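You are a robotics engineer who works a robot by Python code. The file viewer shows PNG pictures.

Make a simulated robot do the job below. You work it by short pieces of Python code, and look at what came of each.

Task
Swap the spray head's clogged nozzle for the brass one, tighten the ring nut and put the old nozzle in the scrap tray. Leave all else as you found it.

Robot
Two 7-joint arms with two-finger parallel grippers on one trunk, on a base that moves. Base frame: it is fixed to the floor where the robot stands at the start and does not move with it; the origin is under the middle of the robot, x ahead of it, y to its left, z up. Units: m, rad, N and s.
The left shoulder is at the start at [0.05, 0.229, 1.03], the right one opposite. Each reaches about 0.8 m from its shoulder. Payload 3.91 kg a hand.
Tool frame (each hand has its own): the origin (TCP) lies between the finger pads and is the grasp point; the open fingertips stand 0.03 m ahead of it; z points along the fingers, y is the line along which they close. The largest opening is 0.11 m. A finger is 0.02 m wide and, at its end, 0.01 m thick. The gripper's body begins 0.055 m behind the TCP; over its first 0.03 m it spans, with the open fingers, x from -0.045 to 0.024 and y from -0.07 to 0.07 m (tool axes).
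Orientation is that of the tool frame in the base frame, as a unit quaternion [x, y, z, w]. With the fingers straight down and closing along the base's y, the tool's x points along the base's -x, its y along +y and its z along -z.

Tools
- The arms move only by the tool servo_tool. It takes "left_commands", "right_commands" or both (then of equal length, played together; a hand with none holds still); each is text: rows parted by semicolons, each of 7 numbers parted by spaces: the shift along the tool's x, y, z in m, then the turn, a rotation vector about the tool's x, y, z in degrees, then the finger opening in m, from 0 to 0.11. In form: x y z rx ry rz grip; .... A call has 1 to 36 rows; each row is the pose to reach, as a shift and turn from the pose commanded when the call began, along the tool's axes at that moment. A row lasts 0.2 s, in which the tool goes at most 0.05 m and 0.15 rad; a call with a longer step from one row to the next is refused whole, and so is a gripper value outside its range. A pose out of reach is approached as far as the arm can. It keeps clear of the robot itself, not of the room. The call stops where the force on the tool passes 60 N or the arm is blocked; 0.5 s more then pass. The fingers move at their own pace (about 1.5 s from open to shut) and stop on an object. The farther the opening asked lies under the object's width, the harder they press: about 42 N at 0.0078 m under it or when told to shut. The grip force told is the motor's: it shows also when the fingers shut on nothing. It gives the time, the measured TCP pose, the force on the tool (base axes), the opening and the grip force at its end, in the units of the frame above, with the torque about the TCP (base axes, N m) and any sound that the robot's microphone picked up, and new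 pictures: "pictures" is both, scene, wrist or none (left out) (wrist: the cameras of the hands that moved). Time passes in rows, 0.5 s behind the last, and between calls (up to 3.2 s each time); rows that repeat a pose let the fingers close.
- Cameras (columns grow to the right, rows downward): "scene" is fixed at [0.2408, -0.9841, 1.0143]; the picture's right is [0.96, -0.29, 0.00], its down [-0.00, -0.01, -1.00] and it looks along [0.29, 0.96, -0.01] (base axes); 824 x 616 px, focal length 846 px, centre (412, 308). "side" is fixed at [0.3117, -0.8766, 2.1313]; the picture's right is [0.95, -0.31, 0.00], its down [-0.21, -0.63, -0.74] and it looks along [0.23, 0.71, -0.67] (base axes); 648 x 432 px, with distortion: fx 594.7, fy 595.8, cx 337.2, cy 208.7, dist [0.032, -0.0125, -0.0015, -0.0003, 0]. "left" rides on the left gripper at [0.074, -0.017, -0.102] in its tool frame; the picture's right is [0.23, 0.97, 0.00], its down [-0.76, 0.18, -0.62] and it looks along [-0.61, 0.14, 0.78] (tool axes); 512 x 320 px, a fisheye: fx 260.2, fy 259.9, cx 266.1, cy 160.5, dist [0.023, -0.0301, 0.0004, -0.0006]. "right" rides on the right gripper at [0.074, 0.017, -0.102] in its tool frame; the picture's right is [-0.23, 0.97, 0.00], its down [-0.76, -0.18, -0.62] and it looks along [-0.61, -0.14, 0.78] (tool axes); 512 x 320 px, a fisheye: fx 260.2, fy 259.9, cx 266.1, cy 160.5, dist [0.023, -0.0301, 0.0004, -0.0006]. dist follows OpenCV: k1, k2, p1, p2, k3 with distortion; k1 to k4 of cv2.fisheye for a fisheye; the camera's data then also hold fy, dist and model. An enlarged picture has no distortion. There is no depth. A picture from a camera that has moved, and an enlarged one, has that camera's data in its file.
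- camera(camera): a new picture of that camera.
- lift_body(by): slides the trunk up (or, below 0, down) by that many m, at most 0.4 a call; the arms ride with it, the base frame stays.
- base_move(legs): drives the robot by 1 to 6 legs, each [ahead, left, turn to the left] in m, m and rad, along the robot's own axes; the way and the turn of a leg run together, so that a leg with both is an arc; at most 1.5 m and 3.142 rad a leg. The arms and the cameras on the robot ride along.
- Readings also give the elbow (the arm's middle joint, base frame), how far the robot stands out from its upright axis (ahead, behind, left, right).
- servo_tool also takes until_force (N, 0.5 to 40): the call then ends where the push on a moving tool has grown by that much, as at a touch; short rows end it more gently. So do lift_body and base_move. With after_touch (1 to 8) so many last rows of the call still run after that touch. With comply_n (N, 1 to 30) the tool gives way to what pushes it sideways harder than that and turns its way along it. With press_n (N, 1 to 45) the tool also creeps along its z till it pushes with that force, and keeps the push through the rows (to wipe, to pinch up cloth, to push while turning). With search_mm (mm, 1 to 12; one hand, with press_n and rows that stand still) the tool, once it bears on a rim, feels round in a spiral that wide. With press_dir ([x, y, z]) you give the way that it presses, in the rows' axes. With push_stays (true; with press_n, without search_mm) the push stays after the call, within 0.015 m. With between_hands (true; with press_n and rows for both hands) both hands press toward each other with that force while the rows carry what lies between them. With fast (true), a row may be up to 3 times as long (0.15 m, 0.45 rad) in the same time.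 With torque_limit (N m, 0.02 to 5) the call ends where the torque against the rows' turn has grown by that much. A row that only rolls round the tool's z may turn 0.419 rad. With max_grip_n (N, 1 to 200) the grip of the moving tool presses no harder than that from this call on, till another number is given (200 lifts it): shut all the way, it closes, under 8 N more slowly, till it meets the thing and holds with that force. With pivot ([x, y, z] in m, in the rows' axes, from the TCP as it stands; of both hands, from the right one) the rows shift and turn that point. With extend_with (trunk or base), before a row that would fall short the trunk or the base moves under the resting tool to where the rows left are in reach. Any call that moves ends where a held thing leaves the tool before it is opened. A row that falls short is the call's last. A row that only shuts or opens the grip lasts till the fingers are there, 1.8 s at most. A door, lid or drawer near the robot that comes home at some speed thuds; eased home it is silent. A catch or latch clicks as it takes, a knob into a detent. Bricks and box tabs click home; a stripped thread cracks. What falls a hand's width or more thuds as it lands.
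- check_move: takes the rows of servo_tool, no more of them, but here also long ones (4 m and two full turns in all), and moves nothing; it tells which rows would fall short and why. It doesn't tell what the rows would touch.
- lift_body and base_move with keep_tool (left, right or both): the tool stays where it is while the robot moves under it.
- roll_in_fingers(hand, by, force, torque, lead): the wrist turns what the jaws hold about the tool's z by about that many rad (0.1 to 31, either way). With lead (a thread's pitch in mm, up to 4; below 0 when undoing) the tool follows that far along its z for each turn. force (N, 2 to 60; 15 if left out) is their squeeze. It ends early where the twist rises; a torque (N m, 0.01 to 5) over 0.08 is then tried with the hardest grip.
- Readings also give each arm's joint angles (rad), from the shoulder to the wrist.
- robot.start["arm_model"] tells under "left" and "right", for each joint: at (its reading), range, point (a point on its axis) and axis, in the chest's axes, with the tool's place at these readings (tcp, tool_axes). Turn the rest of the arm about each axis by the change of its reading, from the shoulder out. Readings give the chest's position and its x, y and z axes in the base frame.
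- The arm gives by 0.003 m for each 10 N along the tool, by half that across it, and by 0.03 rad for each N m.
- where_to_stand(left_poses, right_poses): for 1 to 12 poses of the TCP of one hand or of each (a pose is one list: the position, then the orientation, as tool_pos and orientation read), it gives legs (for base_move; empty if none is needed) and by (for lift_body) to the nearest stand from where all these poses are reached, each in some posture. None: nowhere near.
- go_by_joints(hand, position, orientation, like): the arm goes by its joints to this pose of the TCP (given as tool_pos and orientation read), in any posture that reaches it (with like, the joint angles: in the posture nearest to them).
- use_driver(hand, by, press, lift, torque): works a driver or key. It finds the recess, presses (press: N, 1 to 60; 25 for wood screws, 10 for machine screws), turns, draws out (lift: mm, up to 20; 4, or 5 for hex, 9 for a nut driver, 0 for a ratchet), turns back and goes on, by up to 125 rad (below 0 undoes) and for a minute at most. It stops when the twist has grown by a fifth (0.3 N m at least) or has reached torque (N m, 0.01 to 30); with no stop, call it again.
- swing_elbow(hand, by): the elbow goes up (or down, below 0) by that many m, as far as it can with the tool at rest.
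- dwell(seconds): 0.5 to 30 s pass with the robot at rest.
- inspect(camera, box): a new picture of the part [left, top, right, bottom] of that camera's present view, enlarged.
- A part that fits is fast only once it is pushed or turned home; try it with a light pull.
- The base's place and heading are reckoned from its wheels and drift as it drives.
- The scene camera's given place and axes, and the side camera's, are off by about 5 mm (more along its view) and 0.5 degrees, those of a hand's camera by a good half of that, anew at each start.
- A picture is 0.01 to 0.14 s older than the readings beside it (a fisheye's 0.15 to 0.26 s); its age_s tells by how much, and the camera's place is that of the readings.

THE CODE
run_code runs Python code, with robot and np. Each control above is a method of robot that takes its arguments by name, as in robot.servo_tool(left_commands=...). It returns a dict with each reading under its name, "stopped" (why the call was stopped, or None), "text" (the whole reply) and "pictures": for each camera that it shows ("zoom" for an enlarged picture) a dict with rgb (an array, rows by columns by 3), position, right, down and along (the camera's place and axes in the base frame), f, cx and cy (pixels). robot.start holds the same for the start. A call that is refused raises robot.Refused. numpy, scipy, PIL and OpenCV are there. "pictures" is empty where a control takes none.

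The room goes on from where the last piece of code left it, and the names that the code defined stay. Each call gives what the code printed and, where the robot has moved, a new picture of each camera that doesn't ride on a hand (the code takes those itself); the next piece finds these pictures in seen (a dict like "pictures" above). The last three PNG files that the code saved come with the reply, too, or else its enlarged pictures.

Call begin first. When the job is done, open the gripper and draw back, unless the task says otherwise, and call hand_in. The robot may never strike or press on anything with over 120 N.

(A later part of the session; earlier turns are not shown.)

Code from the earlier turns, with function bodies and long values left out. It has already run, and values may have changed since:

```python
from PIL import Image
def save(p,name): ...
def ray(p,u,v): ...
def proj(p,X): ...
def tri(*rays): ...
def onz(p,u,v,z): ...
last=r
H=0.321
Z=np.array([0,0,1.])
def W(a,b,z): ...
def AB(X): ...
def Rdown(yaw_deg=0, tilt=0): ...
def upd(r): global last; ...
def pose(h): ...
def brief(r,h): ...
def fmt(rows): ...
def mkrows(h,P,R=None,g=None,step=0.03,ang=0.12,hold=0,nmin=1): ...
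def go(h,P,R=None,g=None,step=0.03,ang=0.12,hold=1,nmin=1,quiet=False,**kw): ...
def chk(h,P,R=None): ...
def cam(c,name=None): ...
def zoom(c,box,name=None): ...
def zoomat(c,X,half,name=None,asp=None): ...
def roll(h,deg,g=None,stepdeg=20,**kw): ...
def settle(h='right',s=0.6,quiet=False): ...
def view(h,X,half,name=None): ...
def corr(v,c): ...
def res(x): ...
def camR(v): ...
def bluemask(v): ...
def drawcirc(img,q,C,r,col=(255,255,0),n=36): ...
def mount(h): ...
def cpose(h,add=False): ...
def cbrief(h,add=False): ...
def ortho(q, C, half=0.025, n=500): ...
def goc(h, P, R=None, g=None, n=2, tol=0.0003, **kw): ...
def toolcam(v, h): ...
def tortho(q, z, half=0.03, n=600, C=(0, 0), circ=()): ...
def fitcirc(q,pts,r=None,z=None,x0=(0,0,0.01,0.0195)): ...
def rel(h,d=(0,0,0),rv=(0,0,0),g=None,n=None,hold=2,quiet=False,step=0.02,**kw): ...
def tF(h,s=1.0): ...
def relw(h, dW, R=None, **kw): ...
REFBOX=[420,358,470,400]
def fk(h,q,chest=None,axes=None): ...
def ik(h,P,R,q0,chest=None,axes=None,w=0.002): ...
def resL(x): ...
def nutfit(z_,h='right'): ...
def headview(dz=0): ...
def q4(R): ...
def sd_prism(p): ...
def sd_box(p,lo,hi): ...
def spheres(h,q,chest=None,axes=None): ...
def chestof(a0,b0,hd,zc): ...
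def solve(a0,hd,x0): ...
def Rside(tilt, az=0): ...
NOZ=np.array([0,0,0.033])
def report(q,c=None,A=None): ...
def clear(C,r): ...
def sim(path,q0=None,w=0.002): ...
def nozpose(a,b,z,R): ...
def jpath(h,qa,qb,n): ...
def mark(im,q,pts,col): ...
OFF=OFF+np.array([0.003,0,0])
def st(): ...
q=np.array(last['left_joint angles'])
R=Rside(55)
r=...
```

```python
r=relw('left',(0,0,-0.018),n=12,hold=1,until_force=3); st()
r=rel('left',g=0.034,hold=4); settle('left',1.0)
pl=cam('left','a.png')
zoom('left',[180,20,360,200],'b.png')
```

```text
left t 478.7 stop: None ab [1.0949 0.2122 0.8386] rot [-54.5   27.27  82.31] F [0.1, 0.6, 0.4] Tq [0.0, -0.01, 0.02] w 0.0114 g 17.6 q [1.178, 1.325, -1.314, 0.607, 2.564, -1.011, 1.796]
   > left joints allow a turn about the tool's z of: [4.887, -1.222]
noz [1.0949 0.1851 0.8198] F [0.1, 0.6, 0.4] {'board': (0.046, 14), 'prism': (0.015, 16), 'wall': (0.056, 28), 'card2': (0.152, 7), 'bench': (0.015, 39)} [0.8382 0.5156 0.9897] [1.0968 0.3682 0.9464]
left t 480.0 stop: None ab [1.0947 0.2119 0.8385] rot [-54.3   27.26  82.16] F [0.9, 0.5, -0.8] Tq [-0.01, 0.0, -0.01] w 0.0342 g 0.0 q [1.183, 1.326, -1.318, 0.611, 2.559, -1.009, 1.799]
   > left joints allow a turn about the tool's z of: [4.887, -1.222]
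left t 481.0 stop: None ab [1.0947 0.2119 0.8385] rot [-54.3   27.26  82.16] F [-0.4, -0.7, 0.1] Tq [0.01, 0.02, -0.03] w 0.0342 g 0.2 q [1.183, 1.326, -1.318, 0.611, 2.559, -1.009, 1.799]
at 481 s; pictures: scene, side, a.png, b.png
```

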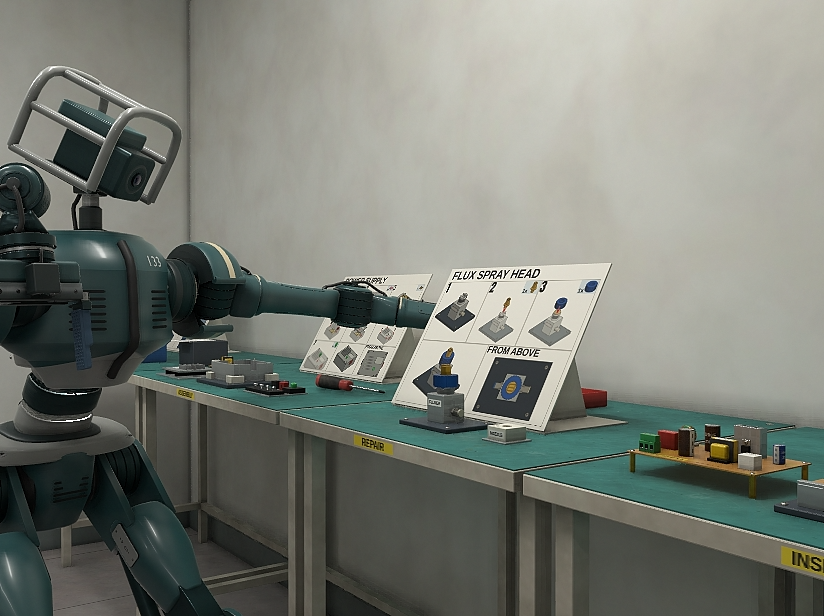

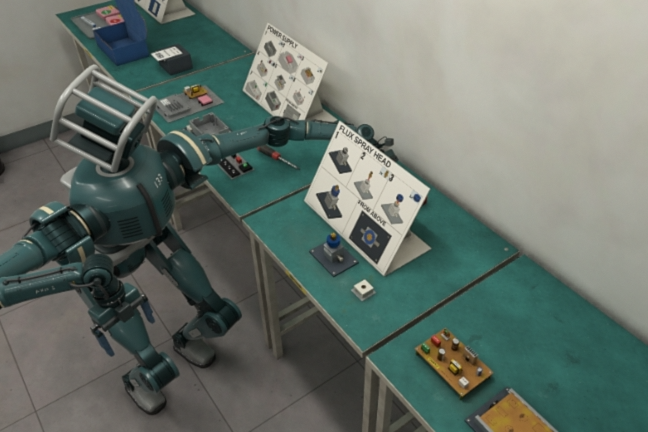

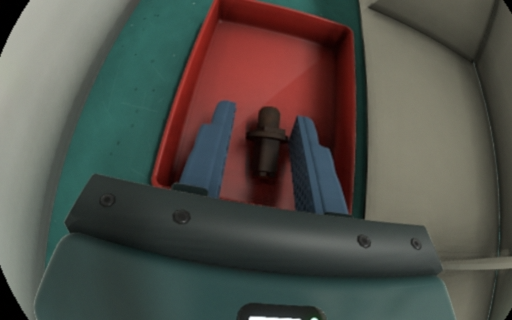

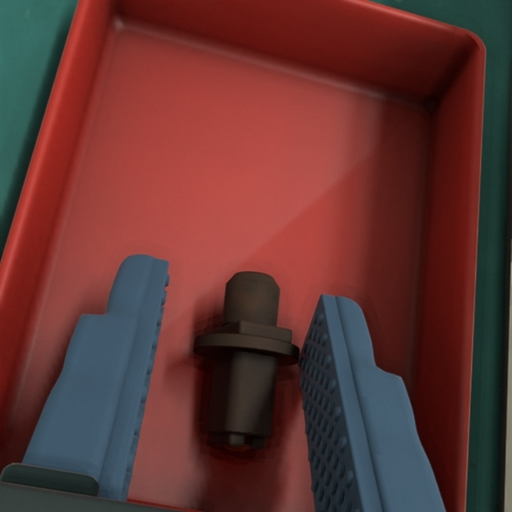

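```python
R=Rside(55)
for nz in[(1.097,0.19,0.845),(1.097,0.25,0.89),(1.097,0.29,0.93),(1.097,0.33,0.98)]:
    r=go('left',nozpose(*nz,R),R,step=0.01,quiet=True,until_force=5); st()
    if r['stopped']: break
settle('left',quiet=True)
zoomat('left',W(1.095,0.17,0.81),80,'b.png')
if not r['stopped']:
    r=upd(robot.lift_body(by=0.22,until_force=8)); print(r['stopped']); st()
    settle('left'); pl=cam('left','a.png')
```

```text
noz [1.0998 0.1899 0.8459] F [-0.2, -0.6, -0.1] {'board': (0.046, 14), 'prism': (0.019, 16), 'wall': (0.053, 28), 'card2': (0.148, 7), 'bench': (0.041, 39)} [0.8391 0.5199 0.9983] [1.0996 0.3718 0.973 ]
noz [1.0949 0.2501 0.8904] F [-0.9, 0.9, 0.1] {'board': (0.078, 37), 'prism': (0.027, 34), 'wall': (0.057, 27), 'card2': (0.114, 12), 'bench': (0.086, 39)} [0.835  0.5837 1.02  ] [1.0948 0.4322 1.0175]
noz [1.0981 0.2888 0.9302] F [-0.2, 0.0, 0.5] {'board': (0.068, 37), 'prism': (0.034, 35), 'wall': (0.054, 29), 'card2': (0.091, 13), 'bench': (0.125, 39)} [0.8307 0.6033 1.0281] [1.0989 0.4706 1.0583]
noz [1.0968 0.3303 0.9794] F [-0.9, 0.1, 0.2] {'board': (0.064, 35), 'prism': (0.056, 35), 'wall': (0.056, 28), 'card2': (0.066, 14), 'bench': (0.15, 7)} [0.8255 0.6206 1.0348] [1.0968 0.5125 1.107 ]
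None
noz [1.097  0.3311 1.1994] F [-0.6, 0.3, -0.3] {'board': (0.164, 34), 'prism': (0.163, 34), 'wall': (0.055, 28), 'card2': (0.174, 7), 'bench': (0.366, 7)} [0.8262 0.6187 1.2506] [1.0974 0.5128 1.3262]
left t 507.1 stop: None ab [1.0968 0.3581 1.2183] rot [-54.3   27.14  82.34] F [-0.2, 0.6, -0.5] Tq [-0.01, -0.02, 0.0] w 0.0342 g 0.1 q [1.428, 1.679, -1.073, 0.827, 2.19, -1.388, 2.049]
at 507 s; pictures: scene, side, b.png, a.png
```

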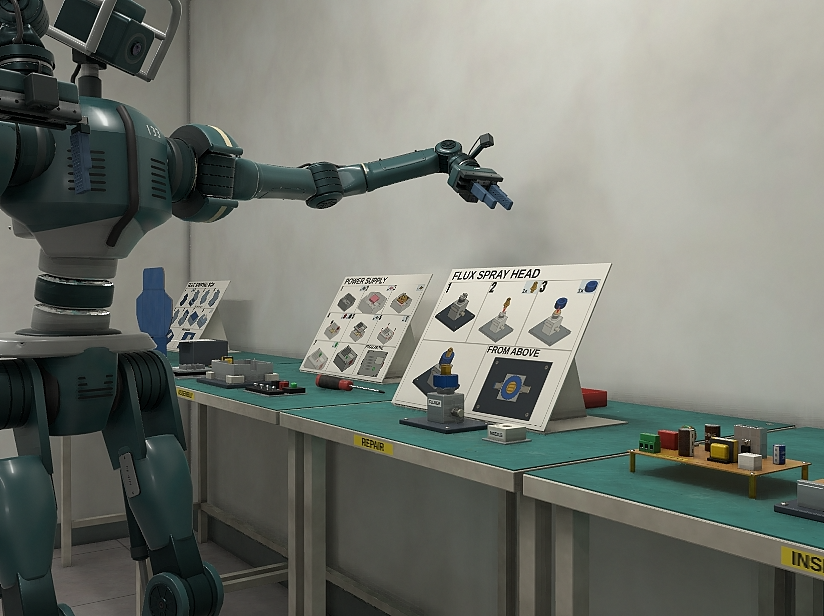

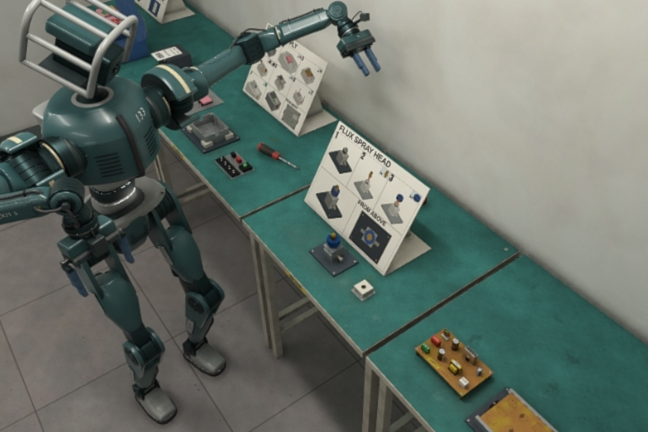

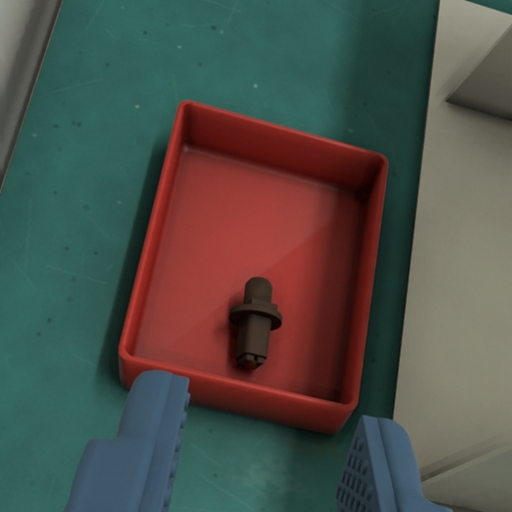

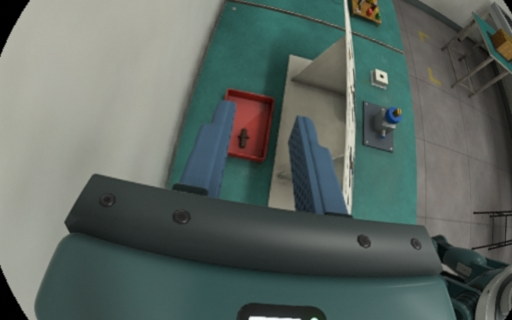

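```python
q0=np.array(last['left_joint angles']); qE=np.array([2.014,1.367,-1.55,1.878,1.667,-1.749,0.522])
worst=1
for k in range(0,21):
    q=q0+(qE-q0)*k/20; Pk,Rk=fk('left',q); nz=AB(Pk[-1]+Rk@np.array([0,0,0.03]))
    worst=min(worst,clear(nz[None],np.array([0.04]))['board'][0],*[v[0] for v in report(q)[0].values()])
print('worst',worst)
rows=jpath('left',q0,qE,30); rows+=[rows[-1]]*2
t=robot.check_move(left_commands=fmt(rows))['text']; print(t)
if worst>0.045 and 'every row' in t:
    r=upd(robot.servo_tool(left_commands=fmt(rows))); brief(r,'left')
    hd=last['robot x, y, heading'][2]-H; da=-0.2
    r=upd(robot.base_move(legs=[[da*np.cos(hd),-da*np.sin(hd),0]])); print(r['stopped'])
    rel('left',g=0.11,hold=3); settle('left')
    zoom('scene',REFBOX,'a.png')
    s1=cam('scene')['rgb'];s0=robot.start['pictures']['scene']['rgb']
    Image.fromarray(np.vstack([s0[250:540,90:824],s1[250:540,90:824]]).astype(np.uint8)).save('b.png')
    d1=cam('side')['rgb'];d0=robot.start['pictures']['side']['rgb']
    Image.fromarray(np.hstack([d0,d1]).astype(np.uint8)).save('c.png')
```

```text
worst 0.055
every row is in reach
left t 513.6 stop: None ab [0.7861 0.2148 1.2123] rot [ -5.42 -15.29 -75.09] F [0.2, 0.1, 0.8] Tq [-0.03, 0.0, -0.04] w 0.0342 g 0.0 q [1.48, 1.332, -0.946, 1.883, 1.576, -1.862, 0.527]
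   > left joints allow a turn about the tool's z of: [3.491, -2.443]
None
left t 517.9 stop: None ab [0.5828 0.2159 1.2141] rot [ -5.41 -15.27 -74.78] F [-0.3, -0.3, -0.7] Tq [-0.04, -0.01, 0.01] w 0.11 g 0.1 q [1.48, 1.332, -0.946, 1.883, 1.58, -1.862, 0.529]
   > left joints allow a turn about the tool's z of: [3.491, -2.443]
left t 518.5 stop: None ab [0.5828 0.2159 1.2141] rot [ -5.41 -15.27 -74.78] F [0.0, 1.0, -0.5] Tq [-0.01, 0.02, 0.02] w 0.11 g 0.0 q [1.48, 1.332, -0.946, 1.883, 1.58, -1.862, 0.529]
at 518 s; pictures: scene, side, a.png, b.png, c.png
```

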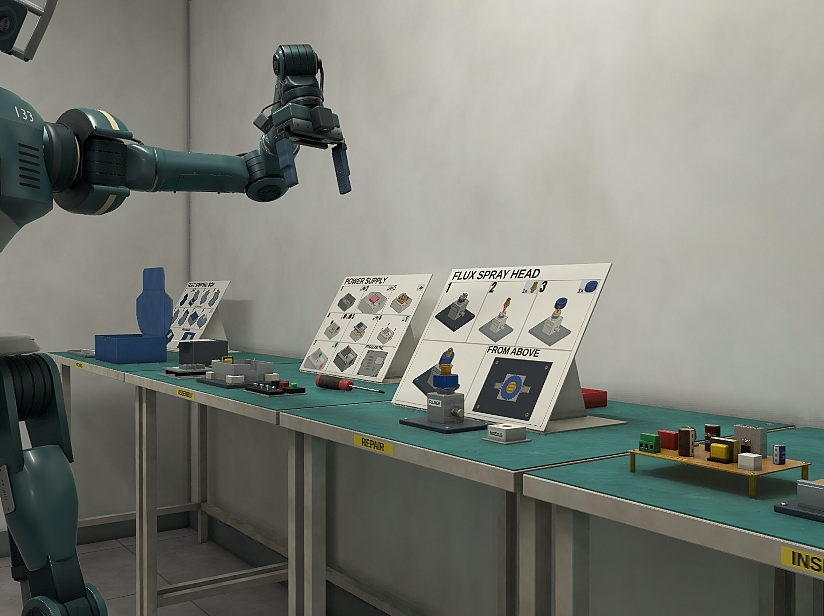

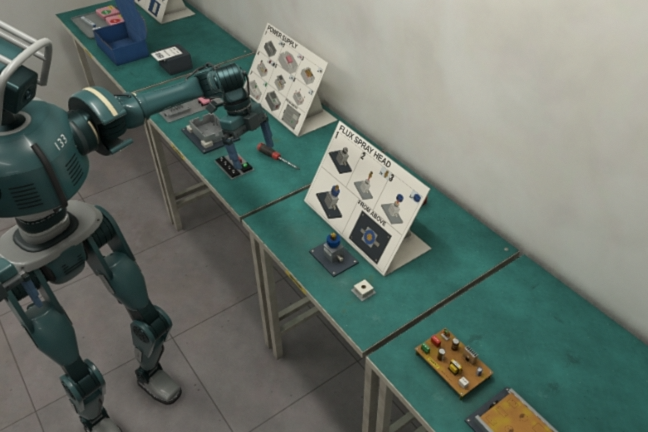

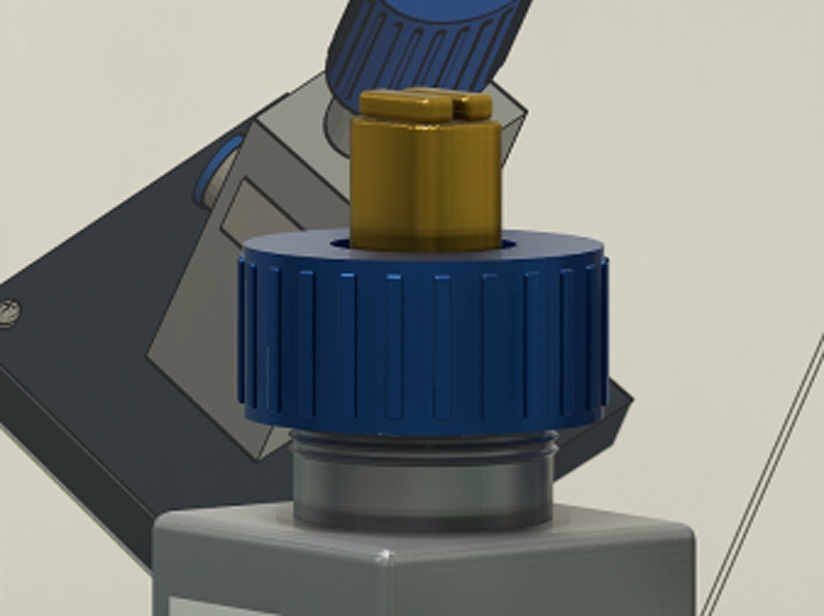

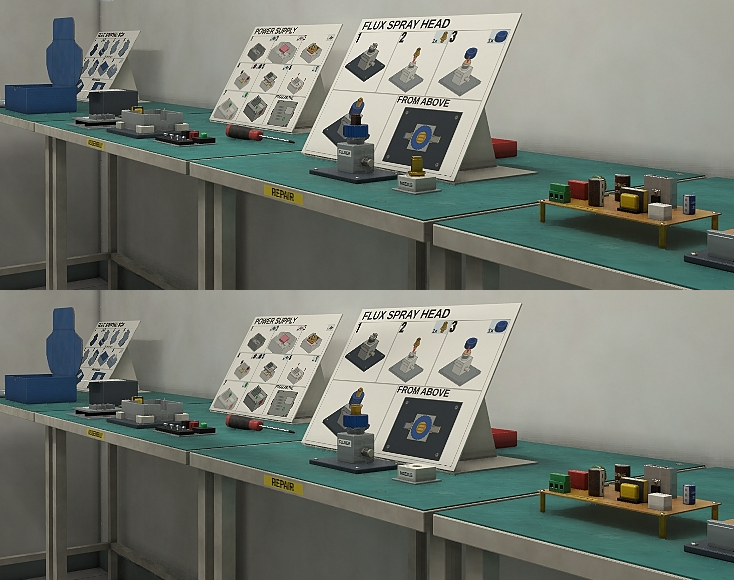

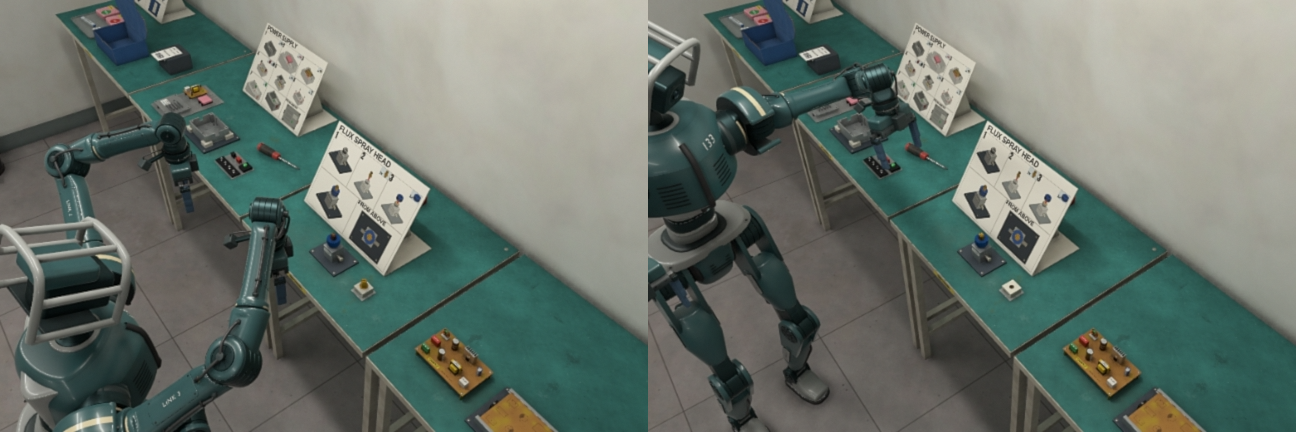

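Request:
hand_in()

```text
Handed in.
```

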